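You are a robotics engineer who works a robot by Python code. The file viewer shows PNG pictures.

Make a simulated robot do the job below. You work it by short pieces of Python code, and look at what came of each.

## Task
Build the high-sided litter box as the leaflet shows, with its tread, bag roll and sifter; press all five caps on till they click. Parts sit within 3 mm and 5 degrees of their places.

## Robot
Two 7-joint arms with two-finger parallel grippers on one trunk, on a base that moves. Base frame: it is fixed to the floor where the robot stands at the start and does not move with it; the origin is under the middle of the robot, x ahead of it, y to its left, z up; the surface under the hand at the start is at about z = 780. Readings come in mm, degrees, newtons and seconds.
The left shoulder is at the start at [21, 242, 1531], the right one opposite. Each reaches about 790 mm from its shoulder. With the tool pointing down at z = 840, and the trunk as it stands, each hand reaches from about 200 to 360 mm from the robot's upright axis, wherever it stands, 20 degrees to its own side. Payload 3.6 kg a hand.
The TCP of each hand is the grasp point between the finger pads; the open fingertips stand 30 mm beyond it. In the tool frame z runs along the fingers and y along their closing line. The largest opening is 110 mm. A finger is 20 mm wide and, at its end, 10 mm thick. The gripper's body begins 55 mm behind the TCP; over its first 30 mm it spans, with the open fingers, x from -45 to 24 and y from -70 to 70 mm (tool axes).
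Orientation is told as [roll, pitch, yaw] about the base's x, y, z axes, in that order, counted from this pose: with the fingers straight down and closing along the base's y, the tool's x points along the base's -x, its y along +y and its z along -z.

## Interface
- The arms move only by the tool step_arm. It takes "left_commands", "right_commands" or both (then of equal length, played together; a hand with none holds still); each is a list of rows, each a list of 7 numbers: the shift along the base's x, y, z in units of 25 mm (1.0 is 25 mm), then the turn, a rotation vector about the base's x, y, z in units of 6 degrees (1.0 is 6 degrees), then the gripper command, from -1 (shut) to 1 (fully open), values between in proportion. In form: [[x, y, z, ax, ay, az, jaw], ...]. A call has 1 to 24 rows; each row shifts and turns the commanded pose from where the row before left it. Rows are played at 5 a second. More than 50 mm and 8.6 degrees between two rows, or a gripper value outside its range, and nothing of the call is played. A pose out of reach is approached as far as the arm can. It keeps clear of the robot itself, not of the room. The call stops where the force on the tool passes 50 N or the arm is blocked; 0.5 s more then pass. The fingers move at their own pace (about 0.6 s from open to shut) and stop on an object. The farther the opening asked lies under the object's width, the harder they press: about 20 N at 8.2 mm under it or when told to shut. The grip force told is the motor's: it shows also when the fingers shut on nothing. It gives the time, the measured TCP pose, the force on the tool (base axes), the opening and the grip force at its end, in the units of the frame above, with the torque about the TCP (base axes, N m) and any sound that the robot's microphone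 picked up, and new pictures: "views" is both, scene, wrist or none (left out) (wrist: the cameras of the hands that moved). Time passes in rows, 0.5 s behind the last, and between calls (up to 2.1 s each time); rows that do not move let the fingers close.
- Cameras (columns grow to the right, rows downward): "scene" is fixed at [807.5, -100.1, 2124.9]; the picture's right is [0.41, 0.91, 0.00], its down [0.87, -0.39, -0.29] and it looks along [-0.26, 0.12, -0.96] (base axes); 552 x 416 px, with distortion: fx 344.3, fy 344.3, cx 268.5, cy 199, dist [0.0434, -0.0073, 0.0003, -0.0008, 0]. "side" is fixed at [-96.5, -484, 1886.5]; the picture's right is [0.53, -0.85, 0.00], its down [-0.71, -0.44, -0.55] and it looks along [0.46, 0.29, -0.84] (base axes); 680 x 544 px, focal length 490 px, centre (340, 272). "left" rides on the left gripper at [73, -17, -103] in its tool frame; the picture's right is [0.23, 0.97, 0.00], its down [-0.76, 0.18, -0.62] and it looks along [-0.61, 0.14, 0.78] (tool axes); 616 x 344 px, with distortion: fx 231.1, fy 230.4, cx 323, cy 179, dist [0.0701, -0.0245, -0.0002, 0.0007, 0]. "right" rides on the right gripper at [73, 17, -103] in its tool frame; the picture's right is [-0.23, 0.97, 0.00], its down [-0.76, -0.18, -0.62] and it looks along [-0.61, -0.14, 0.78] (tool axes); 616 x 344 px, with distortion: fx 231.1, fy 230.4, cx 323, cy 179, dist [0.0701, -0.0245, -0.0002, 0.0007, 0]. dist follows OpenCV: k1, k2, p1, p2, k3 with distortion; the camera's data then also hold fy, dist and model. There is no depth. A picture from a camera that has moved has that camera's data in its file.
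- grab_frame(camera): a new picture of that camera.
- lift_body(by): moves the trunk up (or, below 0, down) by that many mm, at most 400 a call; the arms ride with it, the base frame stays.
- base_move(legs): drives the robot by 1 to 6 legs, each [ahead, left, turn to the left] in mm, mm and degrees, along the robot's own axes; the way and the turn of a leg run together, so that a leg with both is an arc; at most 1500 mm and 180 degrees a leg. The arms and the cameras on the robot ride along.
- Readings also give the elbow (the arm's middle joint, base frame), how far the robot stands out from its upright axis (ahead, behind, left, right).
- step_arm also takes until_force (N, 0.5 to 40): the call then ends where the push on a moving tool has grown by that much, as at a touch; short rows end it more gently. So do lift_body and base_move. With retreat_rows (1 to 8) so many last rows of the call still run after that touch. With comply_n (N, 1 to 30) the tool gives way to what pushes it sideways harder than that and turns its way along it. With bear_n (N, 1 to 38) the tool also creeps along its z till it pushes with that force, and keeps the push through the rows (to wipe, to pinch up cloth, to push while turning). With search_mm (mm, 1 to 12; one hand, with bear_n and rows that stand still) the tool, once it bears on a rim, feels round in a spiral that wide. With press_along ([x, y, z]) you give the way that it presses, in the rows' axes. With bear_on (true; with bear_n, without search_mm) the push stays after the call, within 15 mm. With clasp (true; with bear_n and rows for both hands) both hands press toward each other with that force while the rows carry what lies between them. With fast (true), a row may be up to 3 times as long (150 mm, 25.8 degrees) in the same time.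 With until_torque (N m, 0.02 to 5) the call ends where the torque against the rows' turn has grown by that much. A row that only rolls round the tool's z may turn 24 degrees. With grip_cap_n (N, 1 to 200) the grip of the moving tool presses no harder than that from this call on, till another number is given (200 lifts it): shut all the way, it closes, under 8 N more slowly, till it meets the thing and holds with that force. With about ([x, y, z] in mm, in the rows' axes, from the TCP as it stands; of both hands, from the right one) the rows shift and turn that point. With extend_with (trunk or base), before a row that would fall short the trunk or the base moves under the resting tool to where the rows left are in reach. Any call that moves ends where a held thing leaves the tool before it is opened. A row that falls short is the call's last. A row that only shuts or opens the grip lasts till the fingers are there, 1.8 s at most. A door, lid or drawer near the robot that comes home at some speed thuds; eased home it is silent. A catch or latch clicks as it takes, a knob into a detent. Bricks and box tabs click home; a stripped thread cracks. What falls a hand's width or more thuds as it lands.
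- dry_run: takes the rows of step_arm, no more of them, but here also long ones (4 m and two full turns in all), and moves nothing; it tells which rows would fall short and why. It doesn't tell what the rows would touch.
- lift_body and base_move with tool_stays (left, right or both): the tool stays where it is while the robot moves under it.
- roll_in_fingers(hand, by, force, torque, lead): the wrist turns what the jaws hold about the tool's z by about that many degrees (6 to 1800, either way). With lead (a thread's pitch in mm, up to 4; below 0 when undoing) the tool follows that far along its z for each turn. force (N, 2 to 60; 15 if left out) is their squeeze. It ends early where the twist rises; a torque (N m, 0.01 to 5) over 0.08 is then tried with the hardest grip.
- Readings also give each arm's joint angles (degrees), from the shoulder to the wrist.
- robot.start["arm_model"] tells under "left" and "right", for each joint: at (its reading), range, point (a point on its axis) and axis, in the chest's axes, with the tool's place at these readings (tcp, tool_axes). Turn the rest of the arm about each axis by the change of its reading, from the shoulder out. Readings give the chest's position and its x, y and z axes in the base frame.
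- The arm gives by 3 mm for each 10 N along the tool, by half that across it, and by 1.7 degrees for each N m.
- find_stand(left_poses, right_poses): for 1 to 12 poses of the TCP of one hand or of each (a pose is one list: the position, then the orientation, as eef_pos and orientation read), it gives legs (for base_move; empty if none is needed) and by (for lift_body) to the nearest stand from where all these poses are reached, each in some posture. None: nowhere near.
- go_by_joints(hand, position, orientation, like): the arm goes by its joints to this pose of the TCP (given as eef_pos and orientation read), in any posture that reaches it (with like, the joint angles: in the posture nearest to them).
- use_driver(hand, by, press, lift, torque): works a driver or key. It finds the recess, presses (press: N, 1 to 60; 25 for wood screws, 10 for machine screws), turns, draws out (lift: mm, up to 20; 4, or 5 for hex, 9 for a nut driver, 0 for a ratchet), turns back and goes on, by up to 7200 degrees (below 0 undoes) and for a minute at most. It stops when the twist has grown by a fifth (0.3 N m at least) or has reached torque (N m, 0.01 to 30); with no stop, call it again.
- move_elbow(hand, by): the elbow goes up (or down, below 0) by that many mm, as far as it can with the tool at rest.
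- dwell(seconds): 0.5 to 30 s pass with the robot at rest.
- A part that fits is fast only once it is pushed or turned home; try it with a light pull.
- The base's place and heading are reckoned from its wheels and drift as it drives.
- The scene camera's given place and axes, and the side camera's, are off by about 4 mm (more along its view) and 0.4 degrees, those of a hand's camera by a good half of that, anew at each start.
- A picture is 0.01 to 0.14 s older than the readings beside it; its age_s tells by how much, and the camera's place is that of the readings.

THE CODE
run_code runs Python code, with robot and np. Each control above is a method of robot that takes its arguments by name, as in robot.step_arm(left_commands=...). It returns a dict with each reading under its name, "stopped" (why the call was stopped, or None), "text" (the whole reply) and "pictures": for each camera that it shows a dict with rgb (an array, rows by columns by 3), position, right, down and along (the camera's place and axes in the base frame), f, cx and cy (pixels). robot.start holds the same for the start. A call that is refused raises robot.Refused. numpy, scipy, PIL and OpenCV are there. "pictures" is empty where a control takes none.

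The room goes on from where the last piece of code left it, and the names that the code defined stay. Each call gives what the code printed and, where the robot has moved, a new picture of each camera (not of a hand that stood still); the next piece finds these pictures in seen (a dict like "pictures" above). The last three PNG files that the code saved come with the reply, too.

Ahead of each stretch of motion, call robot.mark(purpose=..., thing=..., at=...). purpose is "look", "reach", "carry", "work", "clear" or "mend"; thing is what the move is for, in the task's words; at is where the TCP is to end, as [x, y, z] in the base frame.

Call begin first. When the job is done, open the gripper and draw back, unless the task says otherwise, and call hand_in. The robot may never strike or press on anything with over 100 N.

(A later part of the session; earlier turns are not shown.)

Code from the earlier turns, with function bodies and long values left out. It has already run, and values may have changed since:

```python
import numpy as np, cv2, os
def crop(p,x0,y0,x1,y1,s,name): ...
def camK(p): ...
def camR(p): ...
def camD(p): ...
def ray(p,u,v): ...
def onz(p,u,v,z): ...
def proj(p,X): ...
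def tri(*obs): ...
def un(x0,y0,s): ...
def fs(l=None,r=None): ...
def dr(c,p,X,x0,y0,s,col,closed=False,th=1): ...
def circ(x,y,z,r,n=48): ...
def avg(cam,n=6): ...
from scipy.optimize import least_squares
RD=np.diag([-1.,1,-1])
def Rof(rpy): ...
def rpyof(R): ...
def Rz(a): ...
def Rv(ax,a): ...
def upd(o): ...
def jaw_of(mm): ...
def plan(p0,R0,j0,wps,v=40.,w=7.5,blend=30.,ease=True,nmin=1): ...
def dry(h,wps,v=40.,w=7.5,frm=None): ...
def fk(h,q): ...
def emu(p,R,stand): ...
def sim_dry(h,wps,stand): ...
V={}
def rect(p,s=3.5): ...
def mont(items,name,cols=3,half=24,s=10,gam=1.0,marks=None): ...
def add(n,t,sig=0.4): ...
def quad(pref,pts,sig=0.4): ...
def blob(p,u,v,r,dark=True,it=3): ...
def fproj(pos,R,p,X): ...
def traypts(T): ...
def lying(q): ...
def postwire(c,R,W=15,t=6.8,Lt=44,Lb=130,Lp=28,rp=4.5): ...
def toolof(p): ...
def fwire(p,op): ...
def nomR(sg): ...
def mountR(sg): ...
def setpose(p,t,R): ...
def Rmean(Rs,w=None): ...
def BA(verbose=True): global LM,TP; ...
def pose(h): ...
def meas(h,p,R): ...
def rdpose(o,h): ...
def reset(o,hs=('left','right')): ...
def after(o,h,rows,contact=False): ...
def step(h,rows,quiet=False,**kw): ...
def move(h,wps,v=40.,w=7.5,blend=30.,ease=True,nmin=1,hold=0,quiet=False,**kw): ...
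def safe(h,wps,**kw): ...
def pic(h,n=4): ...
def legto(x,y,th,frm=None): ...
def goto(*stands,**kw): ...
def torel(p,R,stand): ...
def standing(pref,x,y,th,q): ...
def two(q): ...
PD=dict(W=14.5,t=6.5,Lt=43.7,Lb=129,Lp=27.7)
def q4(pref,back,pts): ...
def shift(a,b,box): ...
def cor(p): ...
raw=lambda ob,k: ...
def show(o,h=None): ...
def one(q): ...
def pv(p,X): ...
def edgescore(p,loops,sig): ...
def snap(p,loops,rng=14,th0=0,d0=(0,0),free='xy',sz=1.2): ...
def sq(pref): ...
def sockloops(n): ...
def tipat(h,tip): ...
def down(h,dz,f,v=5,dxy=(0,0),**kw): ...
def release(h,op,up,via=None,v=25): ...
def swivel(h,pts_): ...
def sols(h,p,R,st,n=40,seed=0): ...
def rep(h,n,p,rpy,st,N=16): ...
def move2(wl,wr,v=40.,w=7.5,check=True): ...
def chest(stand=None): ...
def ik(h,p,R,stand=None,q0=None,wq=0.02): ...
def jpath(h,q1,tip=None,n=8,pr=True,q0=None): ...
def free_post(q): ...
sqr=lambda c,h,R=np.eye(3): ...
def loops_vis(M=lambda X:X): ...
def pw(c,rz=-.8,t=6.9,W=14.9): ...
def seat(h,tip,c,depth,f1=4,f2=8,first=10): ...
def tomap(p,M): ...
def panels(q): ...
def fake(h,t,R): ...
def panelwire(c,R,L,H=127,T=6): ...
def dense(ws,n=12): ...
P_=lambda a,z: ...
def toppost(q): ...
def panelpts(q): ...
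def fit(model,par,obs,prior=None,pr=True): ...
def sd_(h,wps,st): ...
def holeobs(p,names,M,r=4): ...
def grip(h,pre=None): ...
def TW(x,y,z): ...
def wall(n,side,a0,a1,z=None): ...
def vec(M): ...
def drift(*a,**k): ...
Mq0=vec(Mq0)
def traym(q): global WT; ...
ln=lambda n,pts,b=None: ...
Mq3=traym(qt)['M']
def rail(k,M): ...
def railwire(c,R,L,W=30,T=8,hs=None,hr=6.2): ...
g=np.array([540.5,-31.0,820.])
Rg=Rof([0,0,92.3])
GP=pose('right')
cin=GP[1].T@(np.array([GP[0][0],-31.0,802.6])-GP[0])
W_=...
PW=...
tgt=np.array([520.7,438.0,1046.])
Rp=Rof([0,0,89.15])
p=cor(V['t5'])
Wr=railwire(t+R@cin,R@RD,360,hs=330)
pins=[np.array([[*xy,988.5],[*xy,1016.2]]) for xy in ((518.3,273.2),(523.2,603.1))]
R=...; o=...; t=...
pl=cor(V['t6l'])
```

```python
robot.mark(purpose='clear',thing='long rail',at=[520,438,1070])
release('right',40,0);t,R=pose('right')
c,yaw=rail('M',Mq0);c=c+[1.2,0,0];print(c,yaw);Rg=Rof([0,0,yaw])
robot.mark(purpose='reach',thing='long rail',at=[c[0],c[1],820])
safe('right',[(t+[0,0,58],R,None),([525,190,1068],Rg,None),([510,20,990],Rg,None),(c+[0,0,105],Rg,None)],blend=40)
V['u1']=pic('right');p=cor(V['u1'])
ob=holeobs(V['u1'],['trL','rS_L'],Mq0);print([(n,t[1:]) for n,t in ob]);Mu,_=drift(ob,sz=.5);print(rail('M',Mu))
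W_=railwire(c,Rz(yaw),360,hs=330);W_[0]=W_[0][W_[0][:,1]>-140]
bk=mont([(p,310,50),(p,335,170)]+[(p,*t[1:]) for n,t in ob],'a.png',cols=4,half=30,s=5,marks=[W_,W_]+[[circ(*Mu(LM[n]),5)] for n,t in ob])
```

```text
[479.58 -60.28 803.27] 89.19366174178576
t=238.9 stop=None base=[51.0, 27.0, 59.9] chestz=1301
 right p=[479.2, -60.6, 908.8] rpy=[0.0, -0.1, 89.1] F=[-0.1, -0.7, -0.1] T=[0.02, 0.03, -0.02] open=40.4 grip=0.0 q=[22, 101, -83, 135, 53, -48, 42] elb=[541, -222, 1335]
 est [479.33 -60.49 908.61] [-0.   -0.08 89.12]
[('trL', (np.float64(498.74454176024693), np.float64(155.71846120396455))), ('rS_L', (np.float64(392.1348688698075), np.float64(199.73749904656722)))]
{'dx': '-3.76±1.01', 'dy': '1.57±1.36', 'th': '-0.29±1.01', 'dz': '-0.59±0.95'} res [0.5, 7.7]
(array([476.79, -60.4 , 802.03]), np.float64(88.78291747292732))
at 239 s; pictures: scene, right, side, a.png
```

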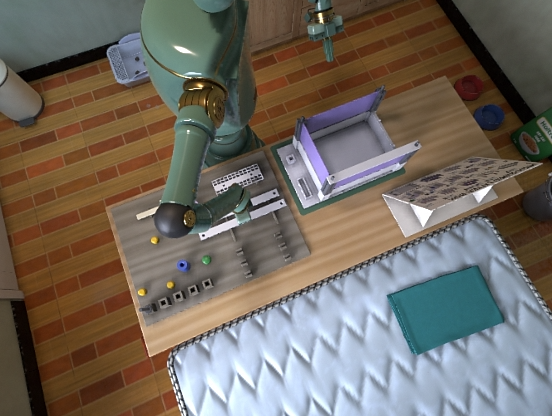

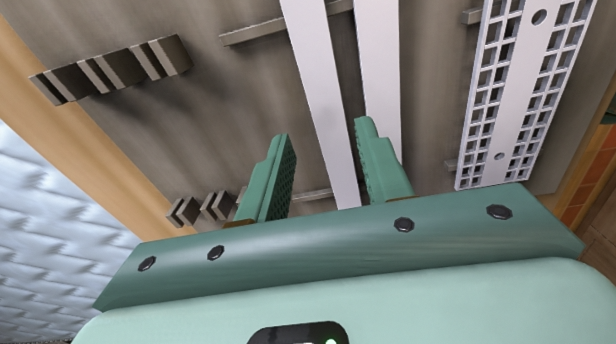

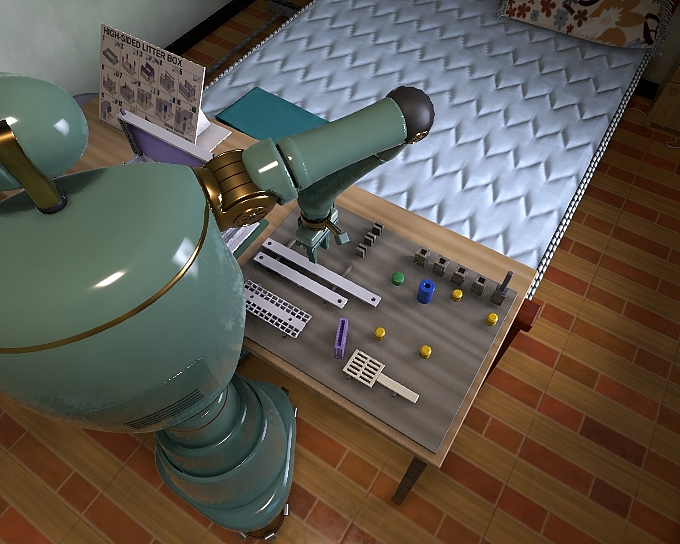

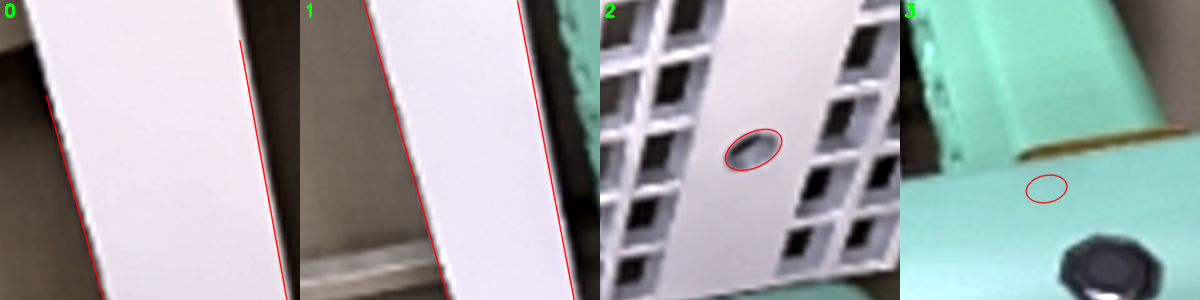

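```python
g=np.array([479.3,-60.2,820.]);Rg=Rof([0,0,89.2])
move('right',[(g+[0,0,22],Rg,jaw_of(40))],v=24,quiet=True)
o=move('right',[(g,Rg,None)],v=5,ease=False,until_force=4,quiet=True)
o=grip('right',33)
assert 27<o['right_opening']<32
GP=pose('right');cin=GP[1].T@(np.array([GP[0][0],-60.2,802.6])-GP[0]);print(cin)
robot.mark(purpose='carry',thing='long rail',at=[270.6,440,1014])
safe('right',[(g+[0,0,60],Rg,None),([525,-20,1010],Rg,None),([505,60,1075],Rg,None),([306,302,1062],Rg,None)],blend=35)
V['u4']=pic('right');p=cor(V['u4']);t,R=p['tool']
PW=postwire(np.array([268.3,275.3,988.5]),Rz(-.8),**PD,rp=3.2)
Wr=railwire(t+R@cin,R@RD,360,hs=330);Wr=[Wr[0][Wr[0][:,1]>t[1]-70]]
bk=mont([(p,*proj(p,[268.3,275.3,1000])[0]),(p,310,70)],'a.png',half=50,s=5,gam=.8,marks=[PW[:1]+PW[7:8],Wr])
```

```text
t=243.2 stop=None base=[51.0, 27.0, 59.9] chestz=1301
 right p=[479.8, -60.7, 820.8] rpy=[-0.3, 0.2, 89.6] F=[-0.07, -0.21, 0.27] T=[-0.05, -0.02, 0.0] open=29.2 grip=20.2 q=[19, 86, -86, 120, 44, -45, 46] elb=[554, -201, 1253]
 est [479.41 -60.45 820.16] [ 0.1  0.2 89.6]
[-0.31 -0.03 17.56]
t=247.4 stop=None base=[50.9, 27.0, 59.9] chestz=1301
 right p=[306.9, 301.6, 1059.8] rpy=[-0.2, 0.1, 89.1] F=[0.2, -0.3, -1.2] T=[-0.03, -0.02, 0.0] open=29.2 grip=20.0 q=[65, 26, -68, 117, 123, -140, 107] elb=[505, 110, 1168]
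 est [ 306.48  301.79 1060.83] [-0.15  0.08 89.12]
at 247 s; pictures: scene, right, side, a.png
```

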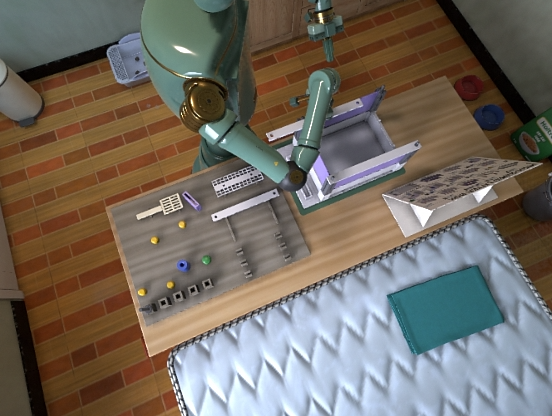

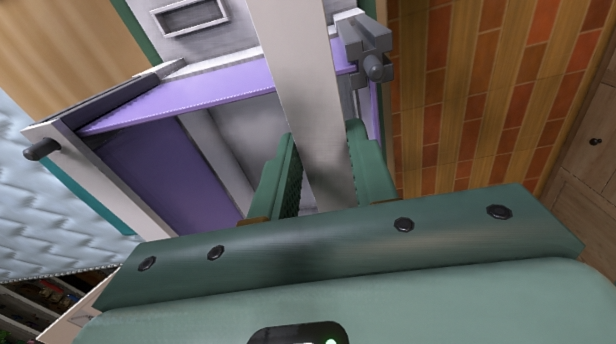

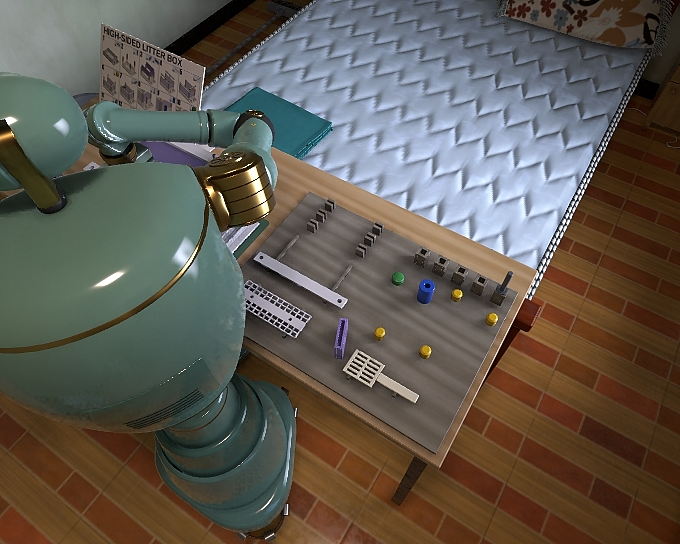

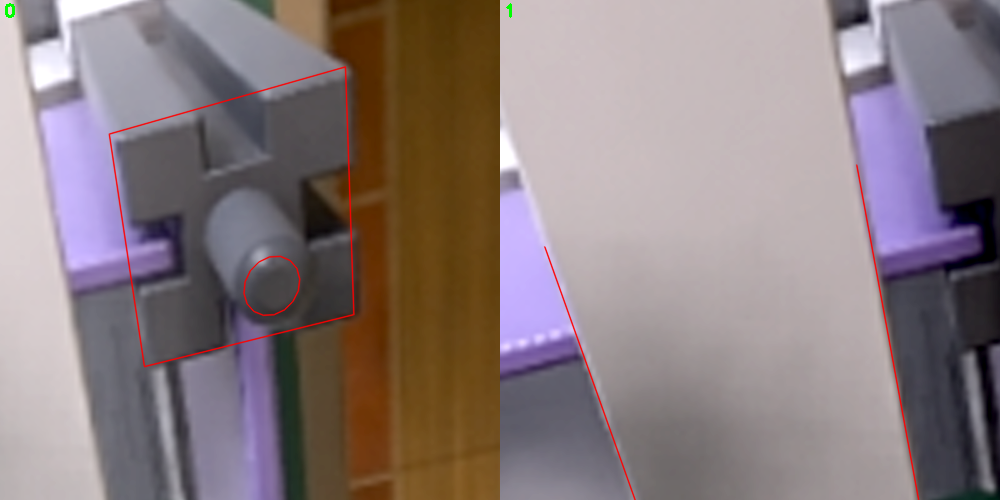

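```python
tgt=np.array([270.2,440.1,1046.]);Rp=Rof([0,0,89.2])
safe('right',[(tgt+[3,-10,14],Rp,None),(tgt,Rp,None)],v=26,blend=12)
V['u5']=pic('right');V['u5l']=pic('left',12);p=cor(V['u5']);pl=cor(V['u5l']);t,R=pose('right')
Wr=railwire(t+R@cin,R@RD,360,hs=330,hr=6)
pins=[np.array([[*xy,988.5],[*xy,1016.2]]) for xy in ((267.9,275.5),(272.5,605.4))]
bk=mont([(pl,*proj(pl,[272,605,1016])[0]),(pl,*proj(pl,[268,275,1016])[0])],'a.png',cols=2,half=28,s=10,gam=.8,marks=[Wr+pins]*2)
```

```text
t=249.4 stop=None base=[51.0, 27.0, 59.9] chestz=1300
 right p=[268.6, 440.7, 1047.9] rpy=[-0.3, 0.0, 89.0] F=[0.0, 0.3, -0.7] T=[0.01, 0.03, 0.01] open=29.2 grip=20.2 q=[67, 2, -63, 78, 108, -136, 87] elb=[408, 196, 1168]
 est [ 269.58  440.33 1046.74] [-0.3  0.  89. ]
at 249 s; pictures: scene, right, side, a.png
```

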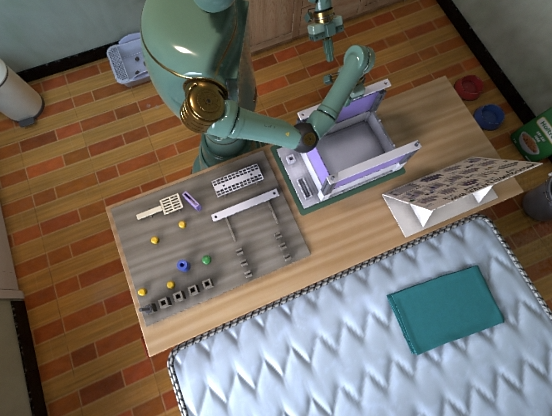

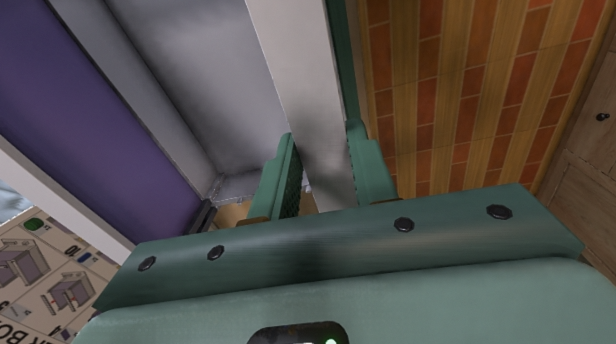

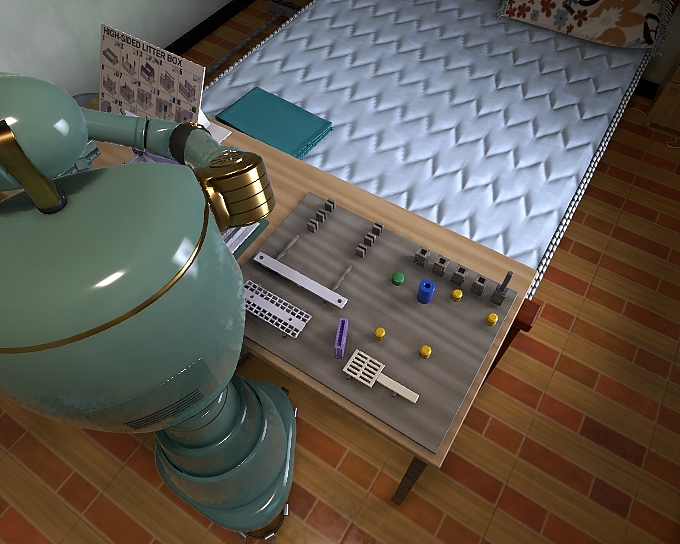

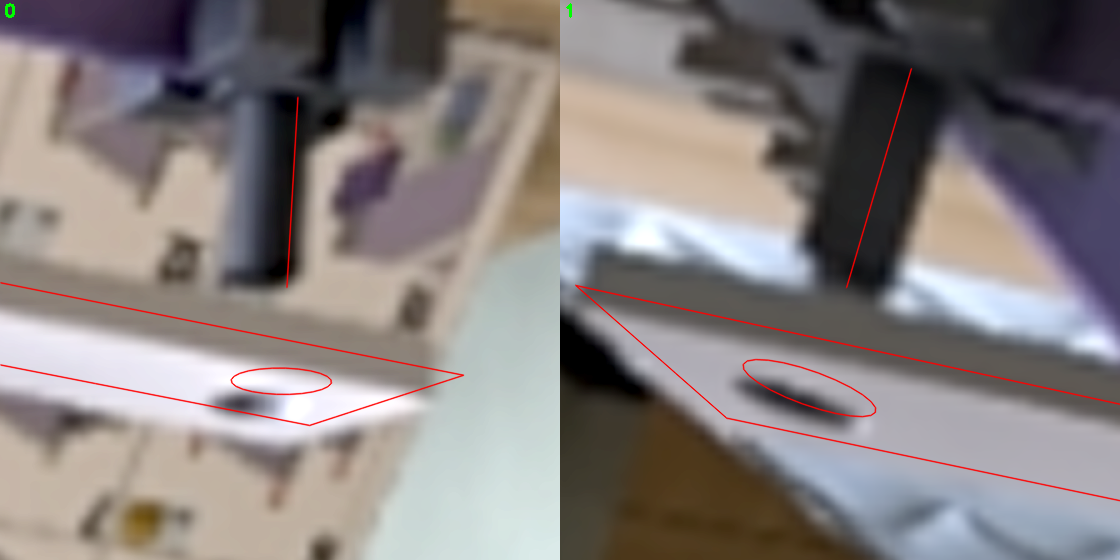

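```python
t,R=pose('right');Rp=Rof([0,0,89.2])
o=move('right',[([270.1,440.1,1044],Rp,None),([270.1,440.1,1031],Rp,None)],v=2.5,blend=0,ease=False,until_force=3.5)
if not o['stopped']:
    t,R=pose('right');o=down('right',t[2]-1009,6,v=4)
V['u6l']=pic('left',8);crop(V['u6l'],130,40,480,200,3,'a.png')
```

```text
t=251.3 stop=None base=[51.0, 27.0, 59.9] chestz=1300
 right p=[269.6, 441.0, 1030.7] rpy=[0.2, -0.2, 89.4] F=[-0.9, -0.7, 0.0] T=[0.02, -0.01, 0.0] open=29.2 grip=19.9 q=[64, 2, -62, 78, 104, -134, 83] elb=[403, 190, 1156]
 est [ 269.98  440.32 1030.93] [ 0.08 -0.08 89.28]
t=253.2 stop=stopped in row 6 (right hand): the force on the tool changed by as much as was asked; the commanded pose now l base=[51.0, 27.1, 59.9] chestz=1300
 right p=[268.7, 439.5, 1013.1] rpy=[0.2, 0.2, 89.6] F=[0.6, 0.1, -0.4] T=[0.0, 0.03, -0.01] open=29.2 grip=20.6 q=[62, 1, -62, 76, 100, -132, 80] elb=[402, 190, 1148]
 est [ 268.71  439.5  1013.08] [ 0.2  0.2 89.6]
at 253 s; pictures: scene, right, side, a.png
```

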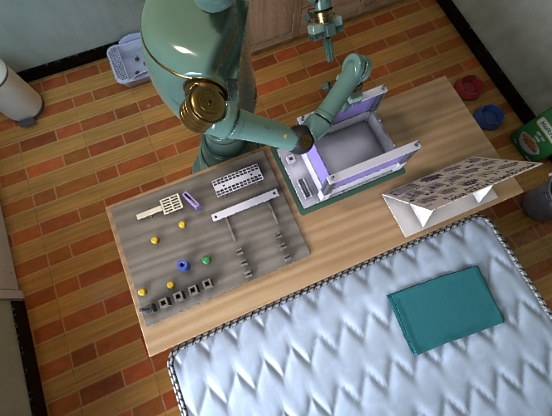

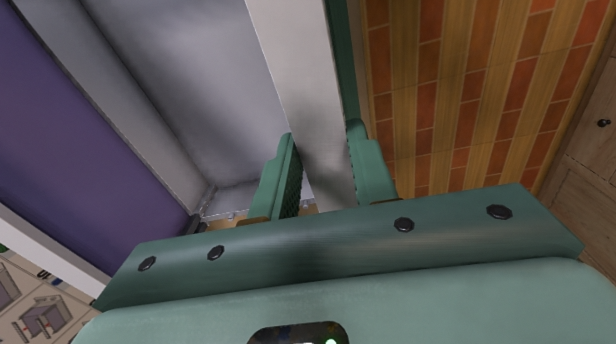

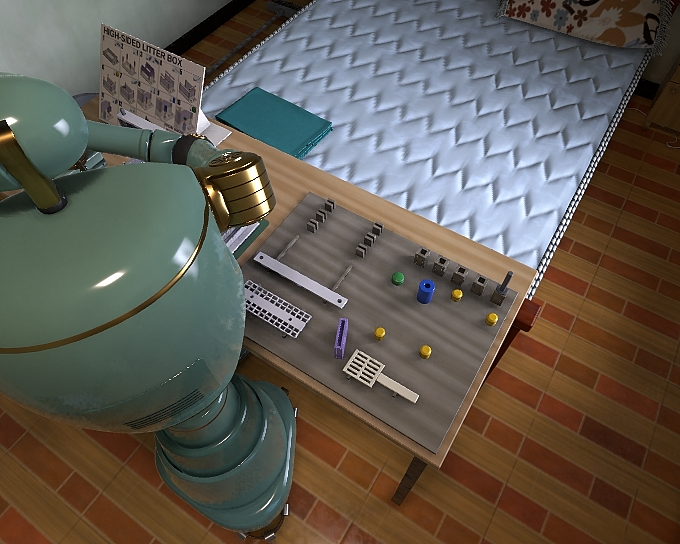

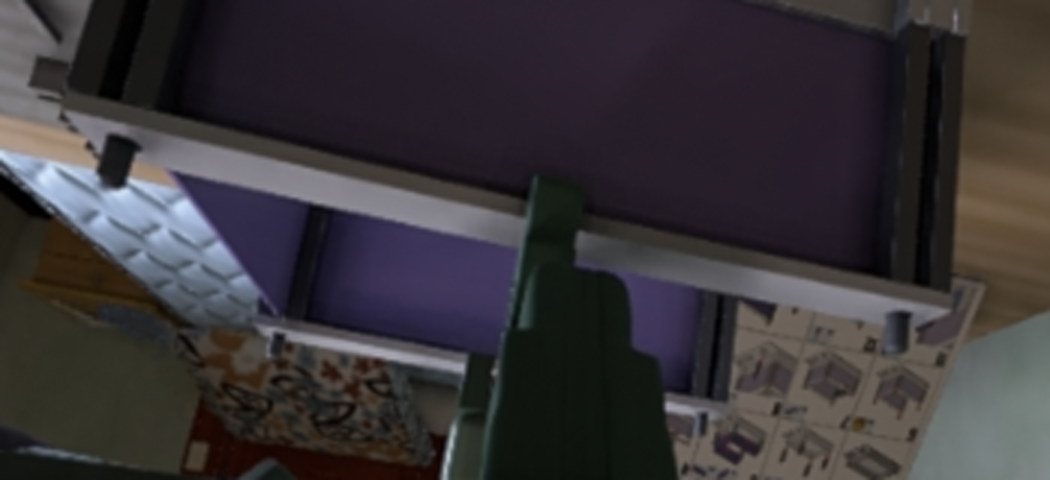

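```python
robot.mark(purpose='clear',thing='long rail',at=[269,440,1070])
release('right',40,0);t,R=pose('right')
c,yaw=rail('S',Mq0);c=c+[1.0,0,0];print(c,yaw);Rg=Rof([0,0,yaw])
robot.mark(purpose='reach',thing='short rail',at=[c[0],c[1],820])
safe('right',[(t+[0,0,58],R,None),([430,190,1068],Rg,None),([480,30,980],Rg,None),(c+[8,8,95],Rg,None)],blend=40)
V['v1']=pic('right');p=cor(V['v1'])
ob=holeobs(V['v1'],['trL','trR'],Mq0);print([(n,t[1:]) for n,t in ob]);Mu,_=drift(ob,sz=.5);print(rail('S',Mu))
W_=railwire(c,Rz(yaw),280,hs=250);W_[0]=W_[0][W_[0][:,1]>-110]
bk=mont([(p,310,50),(p,345,190)]+[(p,*t[1:]) for n,t in ob],'a.png',cols=4,half=30,s=5,marks=[W_,W_]+[[circ(*Mu(LM[n]),5)] for n,t in ob])
```

```text
[429.78 -29.69 803.26] 89.20495225111839
t=258.2 stop=None base=[51.0, 27.0, 59.9] chestz=1300
 right p=[437.4, -22.8, 901.3] rpy=[0.1, -0.2, 88.9] F=[0.4, -0.4, 0.0] T=[0.01, -0.02, 0.0] open=40.5 grip=0.0 q=[1, 92, -59, 139, 52, -62, 55] elb=[556, -203, 1283]
 est [437.4  -22.8  901.29] [ 0.1 -0.2 88.9]
[('trL', (np.float64(461.9300852779239), np.float64(135.34956648987895))), ('trR', (np.float64(497.13098085886907), np.float64(-37.64880624387865)))]
{'dx': '-4.82±0.32', 'dy': '1.74±0.22', 'th': '-2.00±0.21', 'dz': '-0.20±0.50'} res [0.3, 0.1]
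(array([426.37, -32.83, 802.41]), np.float64(87.08474315430206))
at 258 s; pictures: scene, right, side, a.png
```

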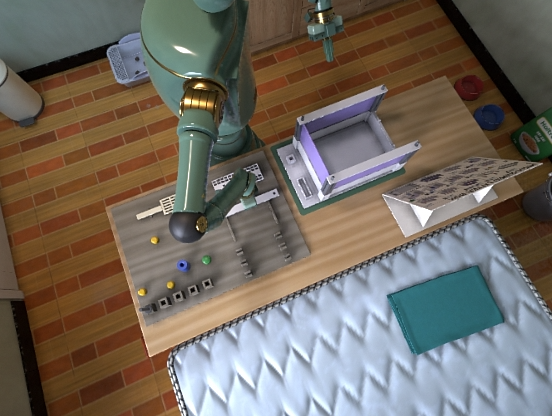

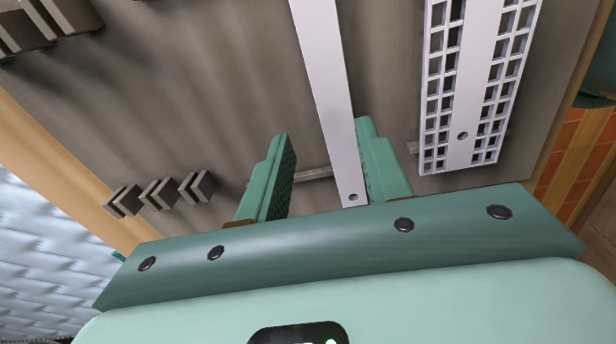

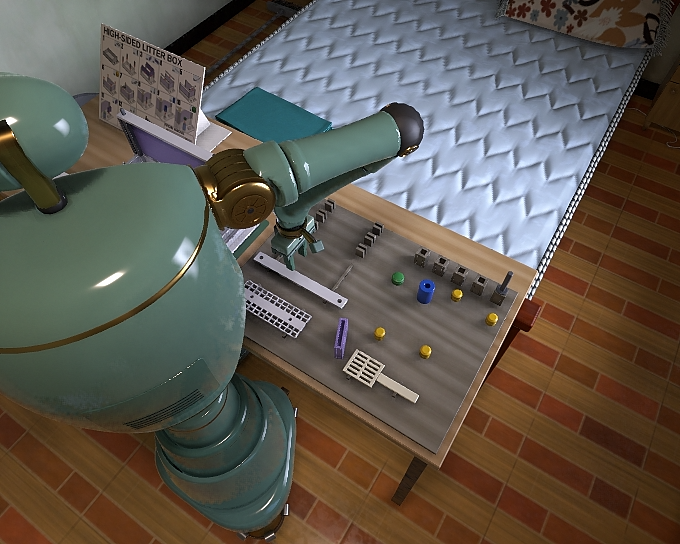

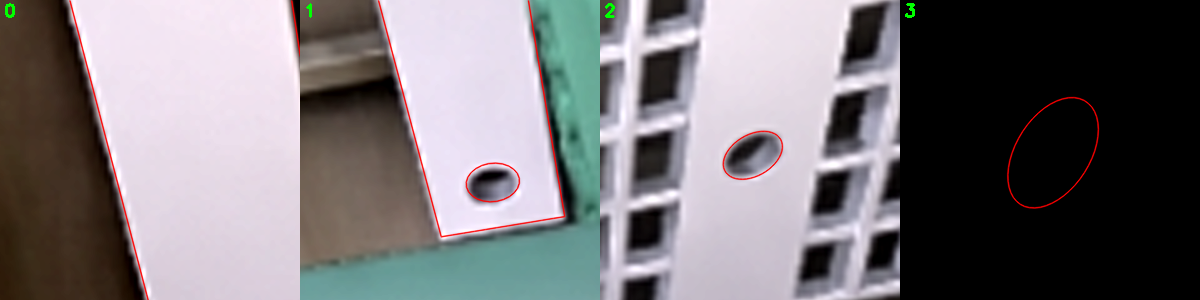

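```python
g=np.array([430.2,-29.5,820.]);Rg=Rof([0,0,89.2])
move('right',[(g+[0,0,22],Rg,None)],v=24,quiet=True)
o=move('right',[(g,Rg,None)],v=5,ease=False,until_force=4,quiet=True)
o=grip('right',33)
assert 27<o['right_opening']<32
GP=pose('right');cin=GP[1].T@(np.array([GP[0][0],-29.5,804.])-GP[0]);print(cin)
robot.mark(purpose='carry',thing='short rail',at=[393.1,274.3,1022])
Rp=Rof([0,0,179.45]);tgt=np.array([393.1+cin[0]*-1,274.35,1046.])
safe('right',[(g+[0,0,55],Rg,None),([490,10,1000],Rof([0,0,110]),None),([430,170,1078],Rof([0,0,165]),None),(tgt+[2,-8,16],Rp,None),(tgt,Rp,None)],blend=30)
V['v5']=pic('right');V['v5l']=pic('left',12);p=cor(V['v5']);pl=cor(V['v5l']);t,R=pose('right')
Wr=railwire(t+R@cin,R@RD,280,hs=250,hr=6)
pins=[np.array([[*xy,998.5],[*xy,1016.2]]) for xy in ((267.9,275.5),(518.3,273.2))]
Ms,xs=snap(V['v5'],sockloops('SP'),rng=5,d0=(-3,1));print(Ms(LM['SPc']),Mq0(LM['SPc']))
bk=mont([(pl,*proj(pl,[268,275,1016])[0]),(pl,*proj(pl,[518,273,1016])[0])],'a.png',cols=2,half=28,s=10,gam=.8,marks=[Wr+pins]*2)
```

```text
t=262.4 stop=None base=[51.0, 27.0, 59.9] chestz=1300
 right p=[429.9, -29.5, 818.6] rpy=[0.3, 0.2, 89.0] F=[0.01, 0.01, -0.14] T=[0.01, 0.01, 0.02] open=29.4 grip=19.8 q=[-2, 78, -62, 125, 45, -60, 52] elb=[541, -206, 1209]
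 est [430.23 -29.   819.71] [ 0.16  0.05 89.2 ]
[ 0.49 -0.05 15.71]
t=266.2 stop=None base=[51.0, 27.0, 59.9] chestz=1301
 right p=[392.2, 275.4, 1045.4] rpy=[0.1, 0.1, 179.6] F=[0.3, 0.1, -0.6] T=[0.0, 0.01, 0.02] open=29.4 grip=20.0 q=[57, 39, -58, 118, 120, -139, 1] elb=[535, 39, 1156]
 est [ 392.39  274.91 1045.68] [  0.07   0.07 179.56]
snap [-2.06  0.35  0.    0.  ] score 0.61
[323.26 218.58 810.05] [321.9  219.07 810.69]
at 266 s; pictures: scene, right, side, a.png
```

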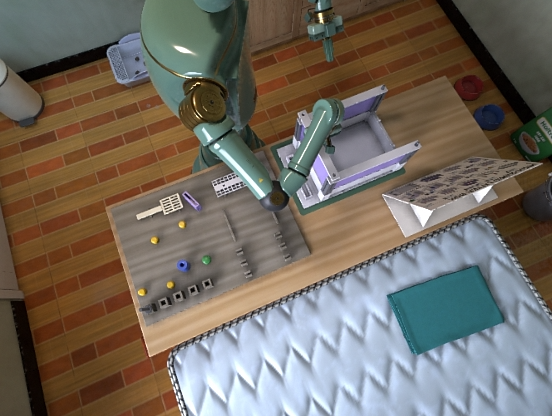

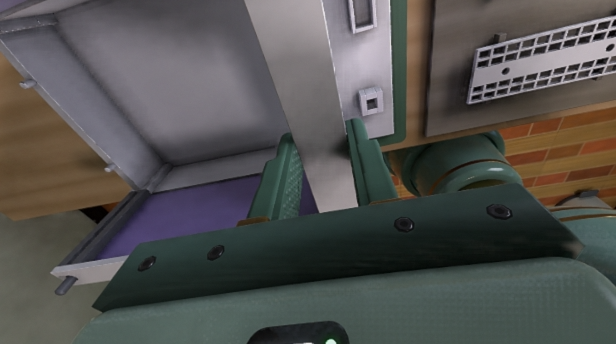

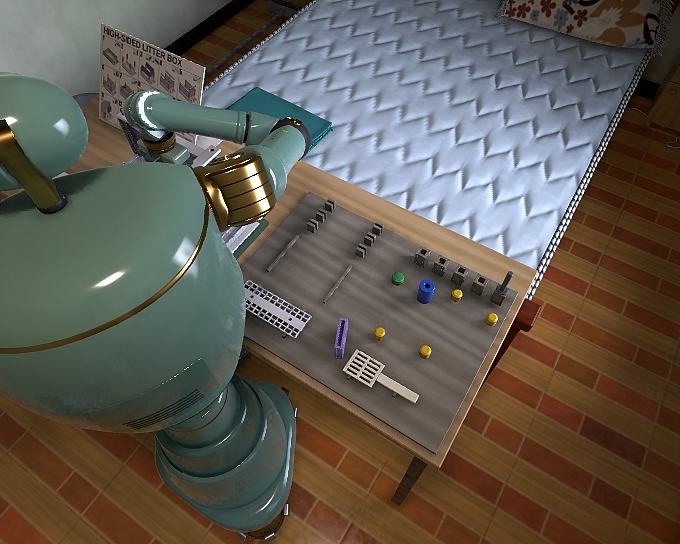

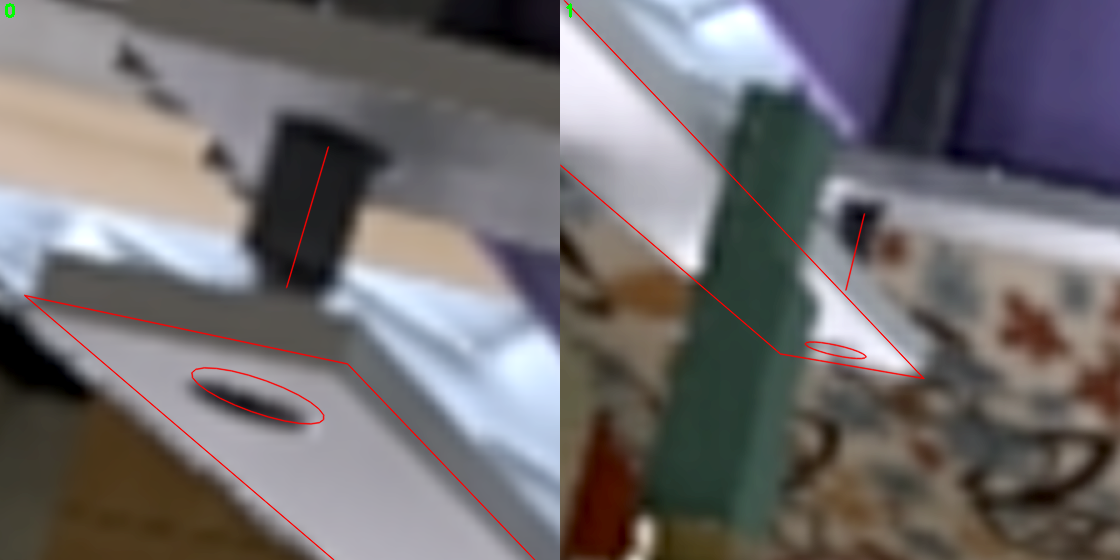

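```python
o=move('right',[([393.0,274.2,1043],Rp,None),([393.0,274.2,1032],Rp,None)],v=2.5,blend=0,ease=False,until_force=3.5)
if not o['stopped']:
    t,R=pose('right');o=down('right',t[2]-1018,6,v=4)
V['v6l']=pic('left',8);crop(V['v6l'],130,40,330,200,4,'a.png')
```

```text
t=267.9 stop=None base=[51.0, 27.0, 59.9] chestz=1301
 right p=[391.8, 273.3, 1032.7] rpy=[0.1, 0.1, 179.4] F=[-0.4, 0.4, 0.3] T=[-0.01, 0.03, 0.0] open=29.4 grip=20.1 q=[54, 39, -57, 118, 117, -138, -1] elb=[536, 33, 1147]
 est [ 392.67  273.95 1032.19] [  0.03   0.03 179.43]
t=269.0 stop=None base=[51.0, 27.1, 59.9] chestz=1301
 right p=[393.3, 272.5, 1020.0] rpy=[0.1, 0.2, 179.4] F=[0.3, 0.3, 3.9] T=[-0.03, -0.05, 0.02] open=29.4 grip=20.1 q=[52, 38, -56, 117, 114, -137, -3] elb=[530, 30, 1139]
 est [ 393.3   272.51 1019.99] [  0.1   0.2 179.4]
at 269 s; pictures: scene, right, side, a.png
```

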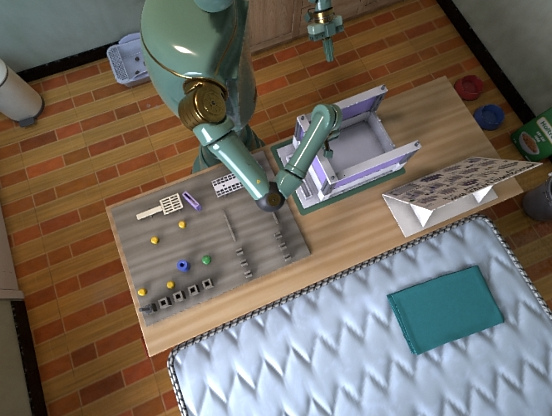

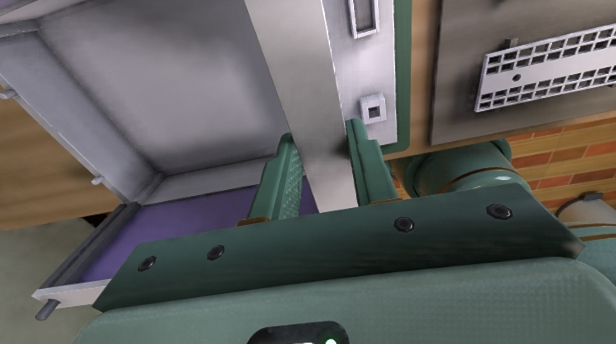

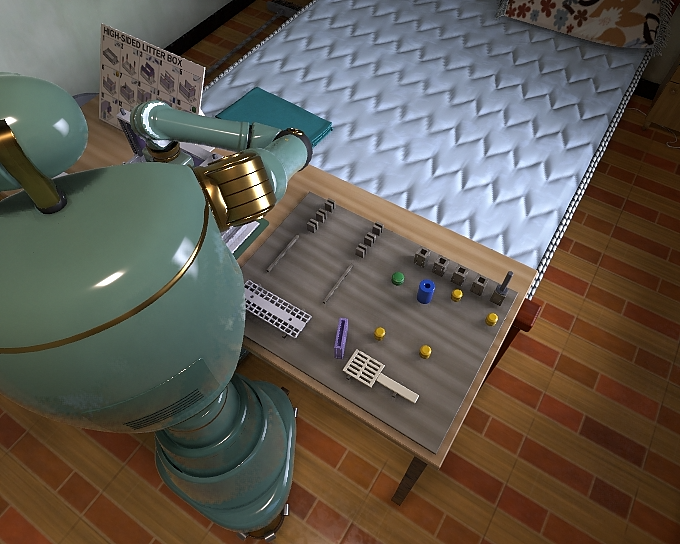

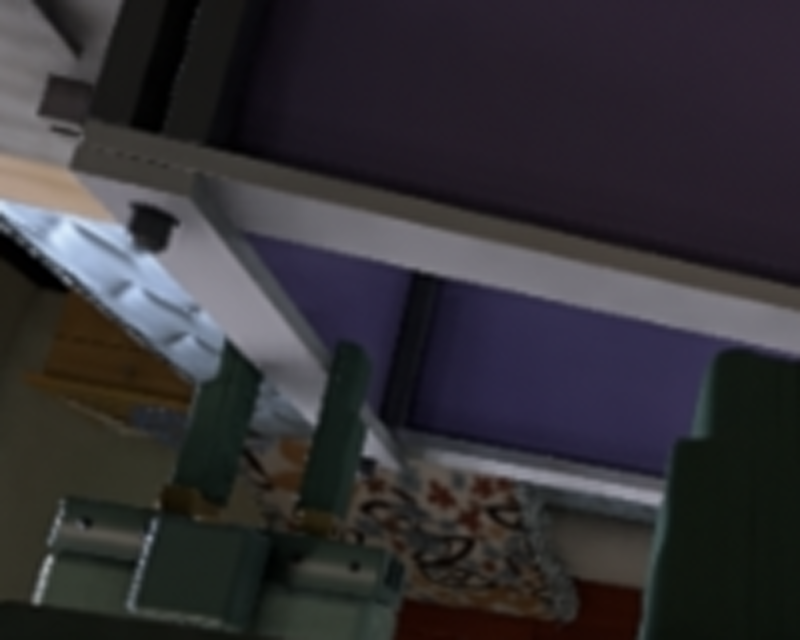

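```python
robot.mark(purpose='clear',thing='short rail',at=[393,273,1075])
release('right',40,55)
bk=mont([(V['R1'],345,78),(V['R1'],231,122),(V['r1'],459,85),(V['r1'],347,150),(V['a2'],181,76),(V['b2'],470,18)],'a.png',half=24,s=9,gam=.9)
```

```text
at 272 s; pictures: scene, right, side, a.png
```

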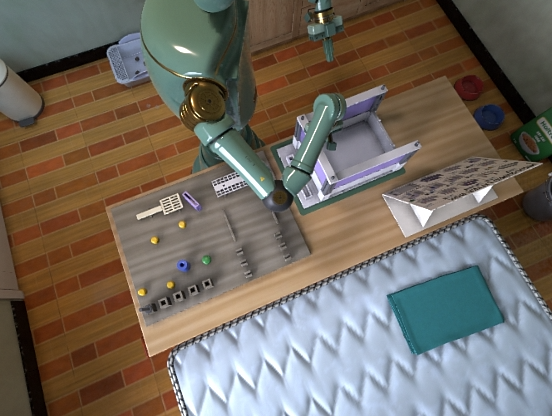

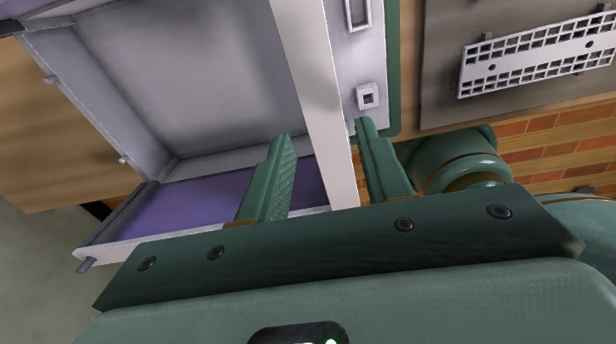

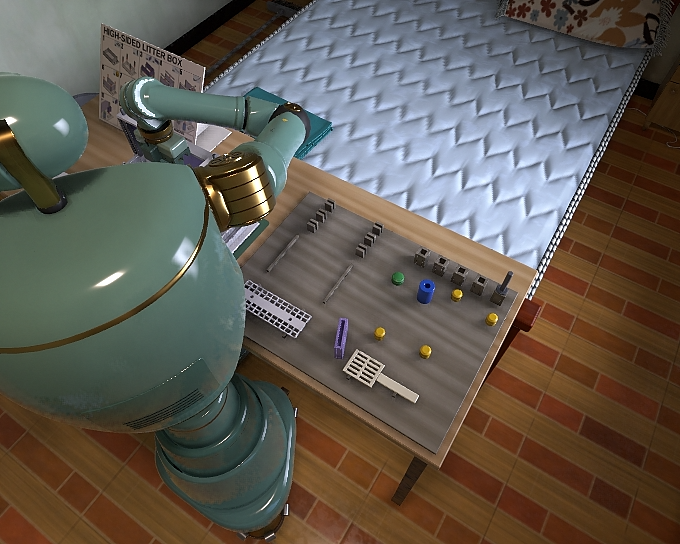

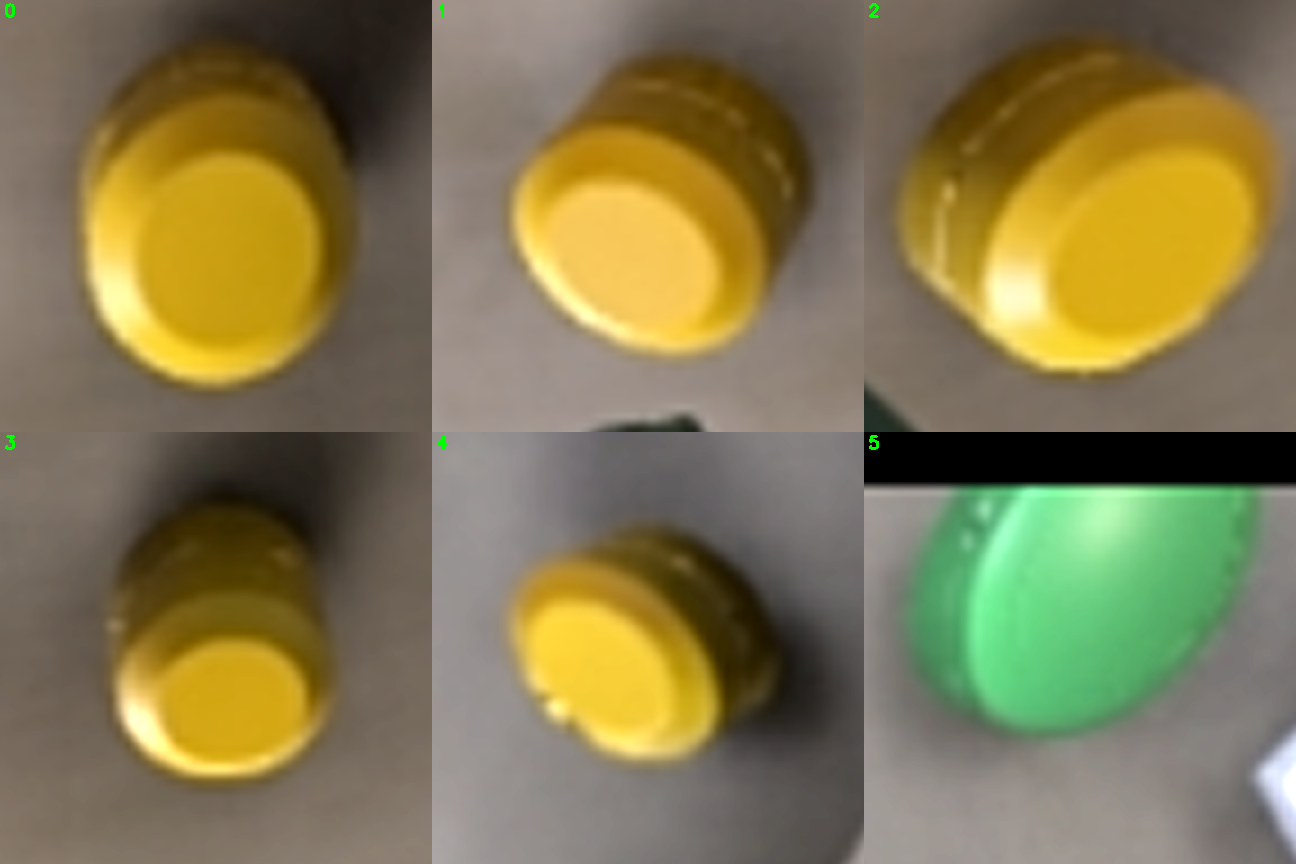

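```python
def chroma(rgb,col):
    r,g,b=[rgb[...,i].astype(float) for i in range(3)]
    return {'y':(r+g)/2-b,'g':g-(r+b)/2,'b':b-(r+g)/2,'p':(b+r)/2-g}[col]/((r+g+b)/3+25)
ANG=np.linspace(0,2*np.pi,36,endpoint=False);DIRS=np.c_[np.cos(ANG),np.sin(ANG)]
def outline(p,u,v,col,R=30,s=5):
    M=np.array([[s,0,-(u-R)*s],[0,s,-(v-R)*s]],float)
    t=cv2.warpAffine(p['rgb'],M,(2*R*s+1,2*R*s+1),flags=cv2.INTER_CUBIC,borderMode=cv2.BORDER_REPLICATE);c=chroma(t,col)
    hi=np.percentile(c[R*s-2*s:R*s+2*s,R*s-2*s:R*s+2*s],50);lo=np.percentile(c,30)
    n,lab=cv2.connectedComponents((c>lo+.5*(hi-lo)).astype(np.uint8));k=lab[R*s,R*s]
    pts_=np.argwhere(lab==k)[:,::-1]/s+[u-R,v-R];return (pts_@DIRS.T).max(0)+.5/s
def revfit(views,par,prof,prior=None,pr=True):
    """views: (picture,support values,mask of directions or None, keys of x and y)"""
    ks=list(par);C=[cor(v[0]) for v in views];a=np.linspace(0,2*np.pi,48,endpoint=False)
    def f(x):
        q=dict(zip(ks,x));r=[]
        for c,(p,h,m,kx,ky) in zip(C,views):
            X=np.concatenate([np.c_[q[kx]+rr*np.cos(a),q[ky]+rr*np.sin(a),np.full(48,z)] for rr,z in prof(q)])
            e=((pv(c,X)@DIRS.T).max(0)-h)/1.0;r.append(e if m is None else e[m])
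        return np.r_[np.concatenate(r),[(q[k]-m)/s for k,(m,s) in (prior or {}).items()]]
    s=least_squares(f,[par[k] for k in ks],loss='soft_l1');q=dict(zip(ks,s.x))
    if pr: print({k:round(float(v),2) for k,v in q.items()},'rms %.2f'%np.sqrt(np.mean(s.fun**2)))
    return q
capprof=lambda q:[(q['R'],q['z0']),(q['R'],q['z0']+q['H']-q['ch']),(.7*q['R'],q['z0']+q['H'])]
CG={1:[403,-287],2:[419,-403],3:[601,-402],4:[582,-504]};views=[]
for i,xy in CG.items():
    for k in (['R0','R1'] if i<3 else ['R0'])+['S3','D3']:
        u,v=proj(cor(V[k]),[*xy,802])[0];views.append((V[k],outline(V[k],u,v,'y',30 if k=='R1' else 14),None,'x%d'%i,'y%d'%i))
par=dict(R=12,z0=786,H=26,ch=4);[par.update({'x%d'%i:xy[0],'y%d'%i:xy[1]}) for i,xy in CG.items()]
CQ=revfit(views,par,capprof,dict(ch=(4,1)))
gprof=lambda q:[(q['R'],q['z0']),(q['R'],q['z0']+q['H']-q['ch']),(.7*q['R'],q['z0']+q['H']-q['ch']*.4),(0.1,q['z0']+q['H'])]
GQ=revfit([(V[k],outline(V[k],*proj(cor(V[k]),[569,-250,798])[0],'g',16),None,'x','y') for k in('R0','L0','S3','D3')],dict(R=15,z0=786,H=20,ch=5,x=569,y=-250),gprof,dict(ch=(5,1),z0=(CQ['z0'],.7)))
bprof=lambda q:[(q['R'],q['z0']),(q['R'],q['z0']+q['H'])]
BQ=revfit([(V[k],outline(V[k],*proj(cor(V[k]),[560,-332,812])[0],'b',40 if k=='L0' else 22),None,'x','y') for k in('R0','L0','S3','D3')],dict(R=20,z0=786,H=60,x=560,y=-332),bprof,dict(z0=(CQ['z0'],.7)))
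```

```text
{'R': 12.67, 'z0': 788.79, 'H': 25.44, 'ch': 4.0, 'x1': 405.04, 'y1': -286.6, 'x2': 419.73, 'y2': -402.71, 'x3': 603.74, 'y3': -402.19, 'x4': 583.75, 'y4': -504.1} rms 0.41
{'R': 16.44, 'z0': 788.12, 'H': 18.61, 'ch': 5.0, 'x': 571.32, 'y': -248.97} rms 6.25
{'R': 19.42, 'z0': 788.79, 'H': 46.35, 'x': 562.24, 'y': -332.45} rms 1.39
at 272 s; pictures: none, as the robot has not moved
```

```python
Q3=(50,-60,40)
robot.mark(purpose='reach',thing='cap',at=[601,-401,824])
st=(*Q3,1301)
sd_('right',[([455,54,1075],[0,0,159]),([560,-250,1000],[0,0,40]),([581,-503,930],[0,0,0]),([581,-503,824],[0,0,0]),([560,-300,980],[0,0,30]),([545,250,1070],[0,0,89]),([518,273,1035],[0,0,89]),([268,275,1035],[0,0,89])],st)
goto(Q3,tool_stays='left')
safe('right',[([560,-230,1020],Rof([0,0,45]),None),([601,-398,905],Rof([0,0,0]),jaw_of(42))],blend=50,w=8.2)
V['w1']=pic('right');V['w1l']=pic('left',6)
```

```text
22 every row is in reach
t=275.7 stop=None base=[45.9, -59.3, 40.0] chestz=1302
 left p=[114.7, 441.8, 1101.0] rpy=[-0.3, -40.3, 0.1] F=[-0.3, -0.3, 0.7] T=[-0.02, 0.01, 0.0] open=0.1 grip=16.0 q=[-18, 65, 24, 131, 103, -78, 10] elb=[-277, 358, 1176]
 right p=[455.4, 56.3, 1072.5] rpy=[0.3, 0.1, 159.5] F=[0.1, 0.3, 0.1] T=[0.02, -0.02, -0.05] open=40.3 grip=0.0 q=[63, 40, -61, 119, 126, -138, 3] elb=[526, -213, 1186]
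t=280.7 stop=None base=[45.9, -59.3, 40.0] chestz=1302
 right p=[603.2, -400.8, 905.3] rpy=[-0.3, 0.0, 0.1] F=[-0.3, 0.7, -0.3] T=[0.01, 0.02, 0.01] open=41.0 grip=0.1 q=[28, 99, -78, 92, 111, -43, 40] elb=[434, -460, 1322]
 est [ 603.19 -400.79  905.3 ] [-0.23 -0.    0.08]
at 281 s; pictures: scene, right, side
```

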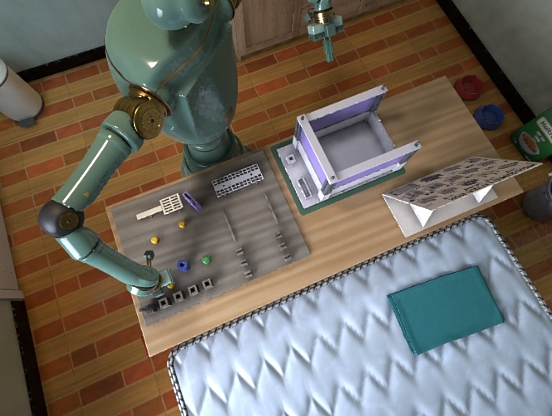

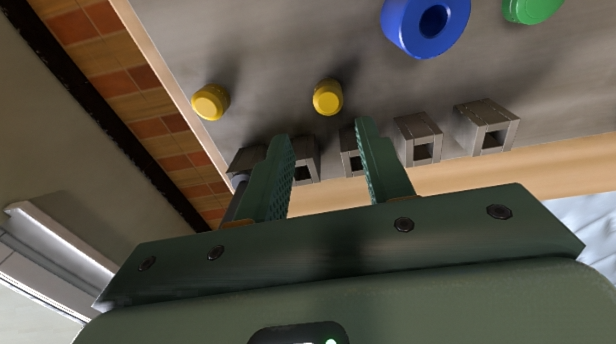

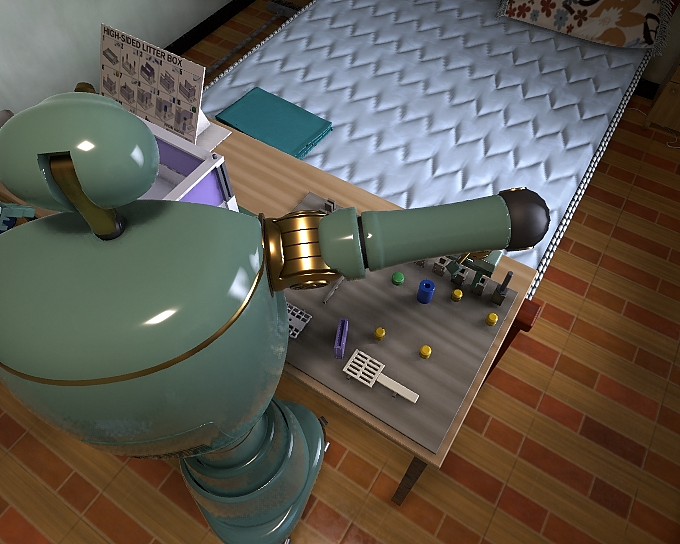

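```python
def findcap(p,u,v,guess,z0=788.3):
    return revfit([(p,outline(p,u,v,'y',30),None,'x','y')],dict(x=guess[0],y=guess[1],R=12.5,z0=z0,H=25.4,ch=4),capprof,dict(R=(12.5,.3),z0=(z0,.3),H=(25.4,.5),ch=(4,.3)))
q3=findcap(V['w1'],328,98,[603,-402]);q4=findcap(V['w1'],210,102,[583,-504])
g=np.array([q3['x'],q3['y'],823.]);Rg=Rof([0,0,0])
assert np.linalg.norm(g[:2]-[603,-401])<12
move('right',[(g+[0,0,45],Rg,None),(g+[0,0,10],Rg,None)],v=22,quiet=True,blend=10)
o=move('right',[(g,Rg,None)],v=5,ease=False,until_force=4,quiet=True)
o=grip('right',29)
assert 21<o['right_opening']<27
V['w2']=pic('right')
robot.mark(purpose='carry',thing='cap',at=[518,273,1040])
safe('right',[(g+[0,0,70],Rg,None),([570,-230,1010],Rof([0,0,30]),None),([560,150,1085],Rof([0,0,85]),None),([556,262,1075],Rof([0,0,89]),None)],blend=45,w=8.2)
V['w3']=pic('right');V['w3l']=pic('left',6);p=cor(V['w3']);t,R=p['tool']
cw=lambda c,R=np.eye(3):[circ(0,0,z,r)@R.T+c for r,z in capprof(dict(R=12.4,z0=0,H=25.4,ch=4))]
bk=mont([(p,*proj(p,[518,273,1010])[0]),(p,322,150)],'a.png',half=42,s=7,gam=.9,marks=[None,cw(t+R@[0,0,34.7],R@RD)])
```

```text
{'x': 605.5, 'y': -397.65, 'R': 12.31, 'z0': 788.28, 'H': 25.11, 'ch': 4.09} rms 0.84
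{'x': 585.12, 'y': -499.23, 'R': 12.72, 'z0': 788.31, 'H': 25.5, 'ch': 3.96} rms 0.49
t=284.3 stop=None base=[45.9, -59.3, 40.0] chestz=1302
 right p=[603.9, -398.2, 822.9] rpy=[0.1, -0.1, -0.2] F=[0.16, -0.14, 0.16] T=[0.05, -0.01, 0.0] open=25.0 grip=20.8 q=[25, 86, -80, 78, 111, -37, 35] elb=[449, -443, 1257]
 est [ 605.41 -397.9   822.79] [ 0.05 -0.05 -0.1 ]
t=289.3 stop=None base=[45.9, -59.3, 40.0] chestz=1302
 right p=[554.8, 261.4, 1075.1] rpy=[-0.3, -0.2, 88.8] F=[-0.6, 0.1, 0.5] T=[-0.02, -0.01, 0.01] open=25.0 grip=19.7 q=[79, 2, -58, 44, 99, -123, 29] elb=[462, -12, 1232]
 est [ 555.38  261.69 1075.05] [-0.3 -0.2 88.8]
at 289 s; pictures: scene, right, side, a.png
```

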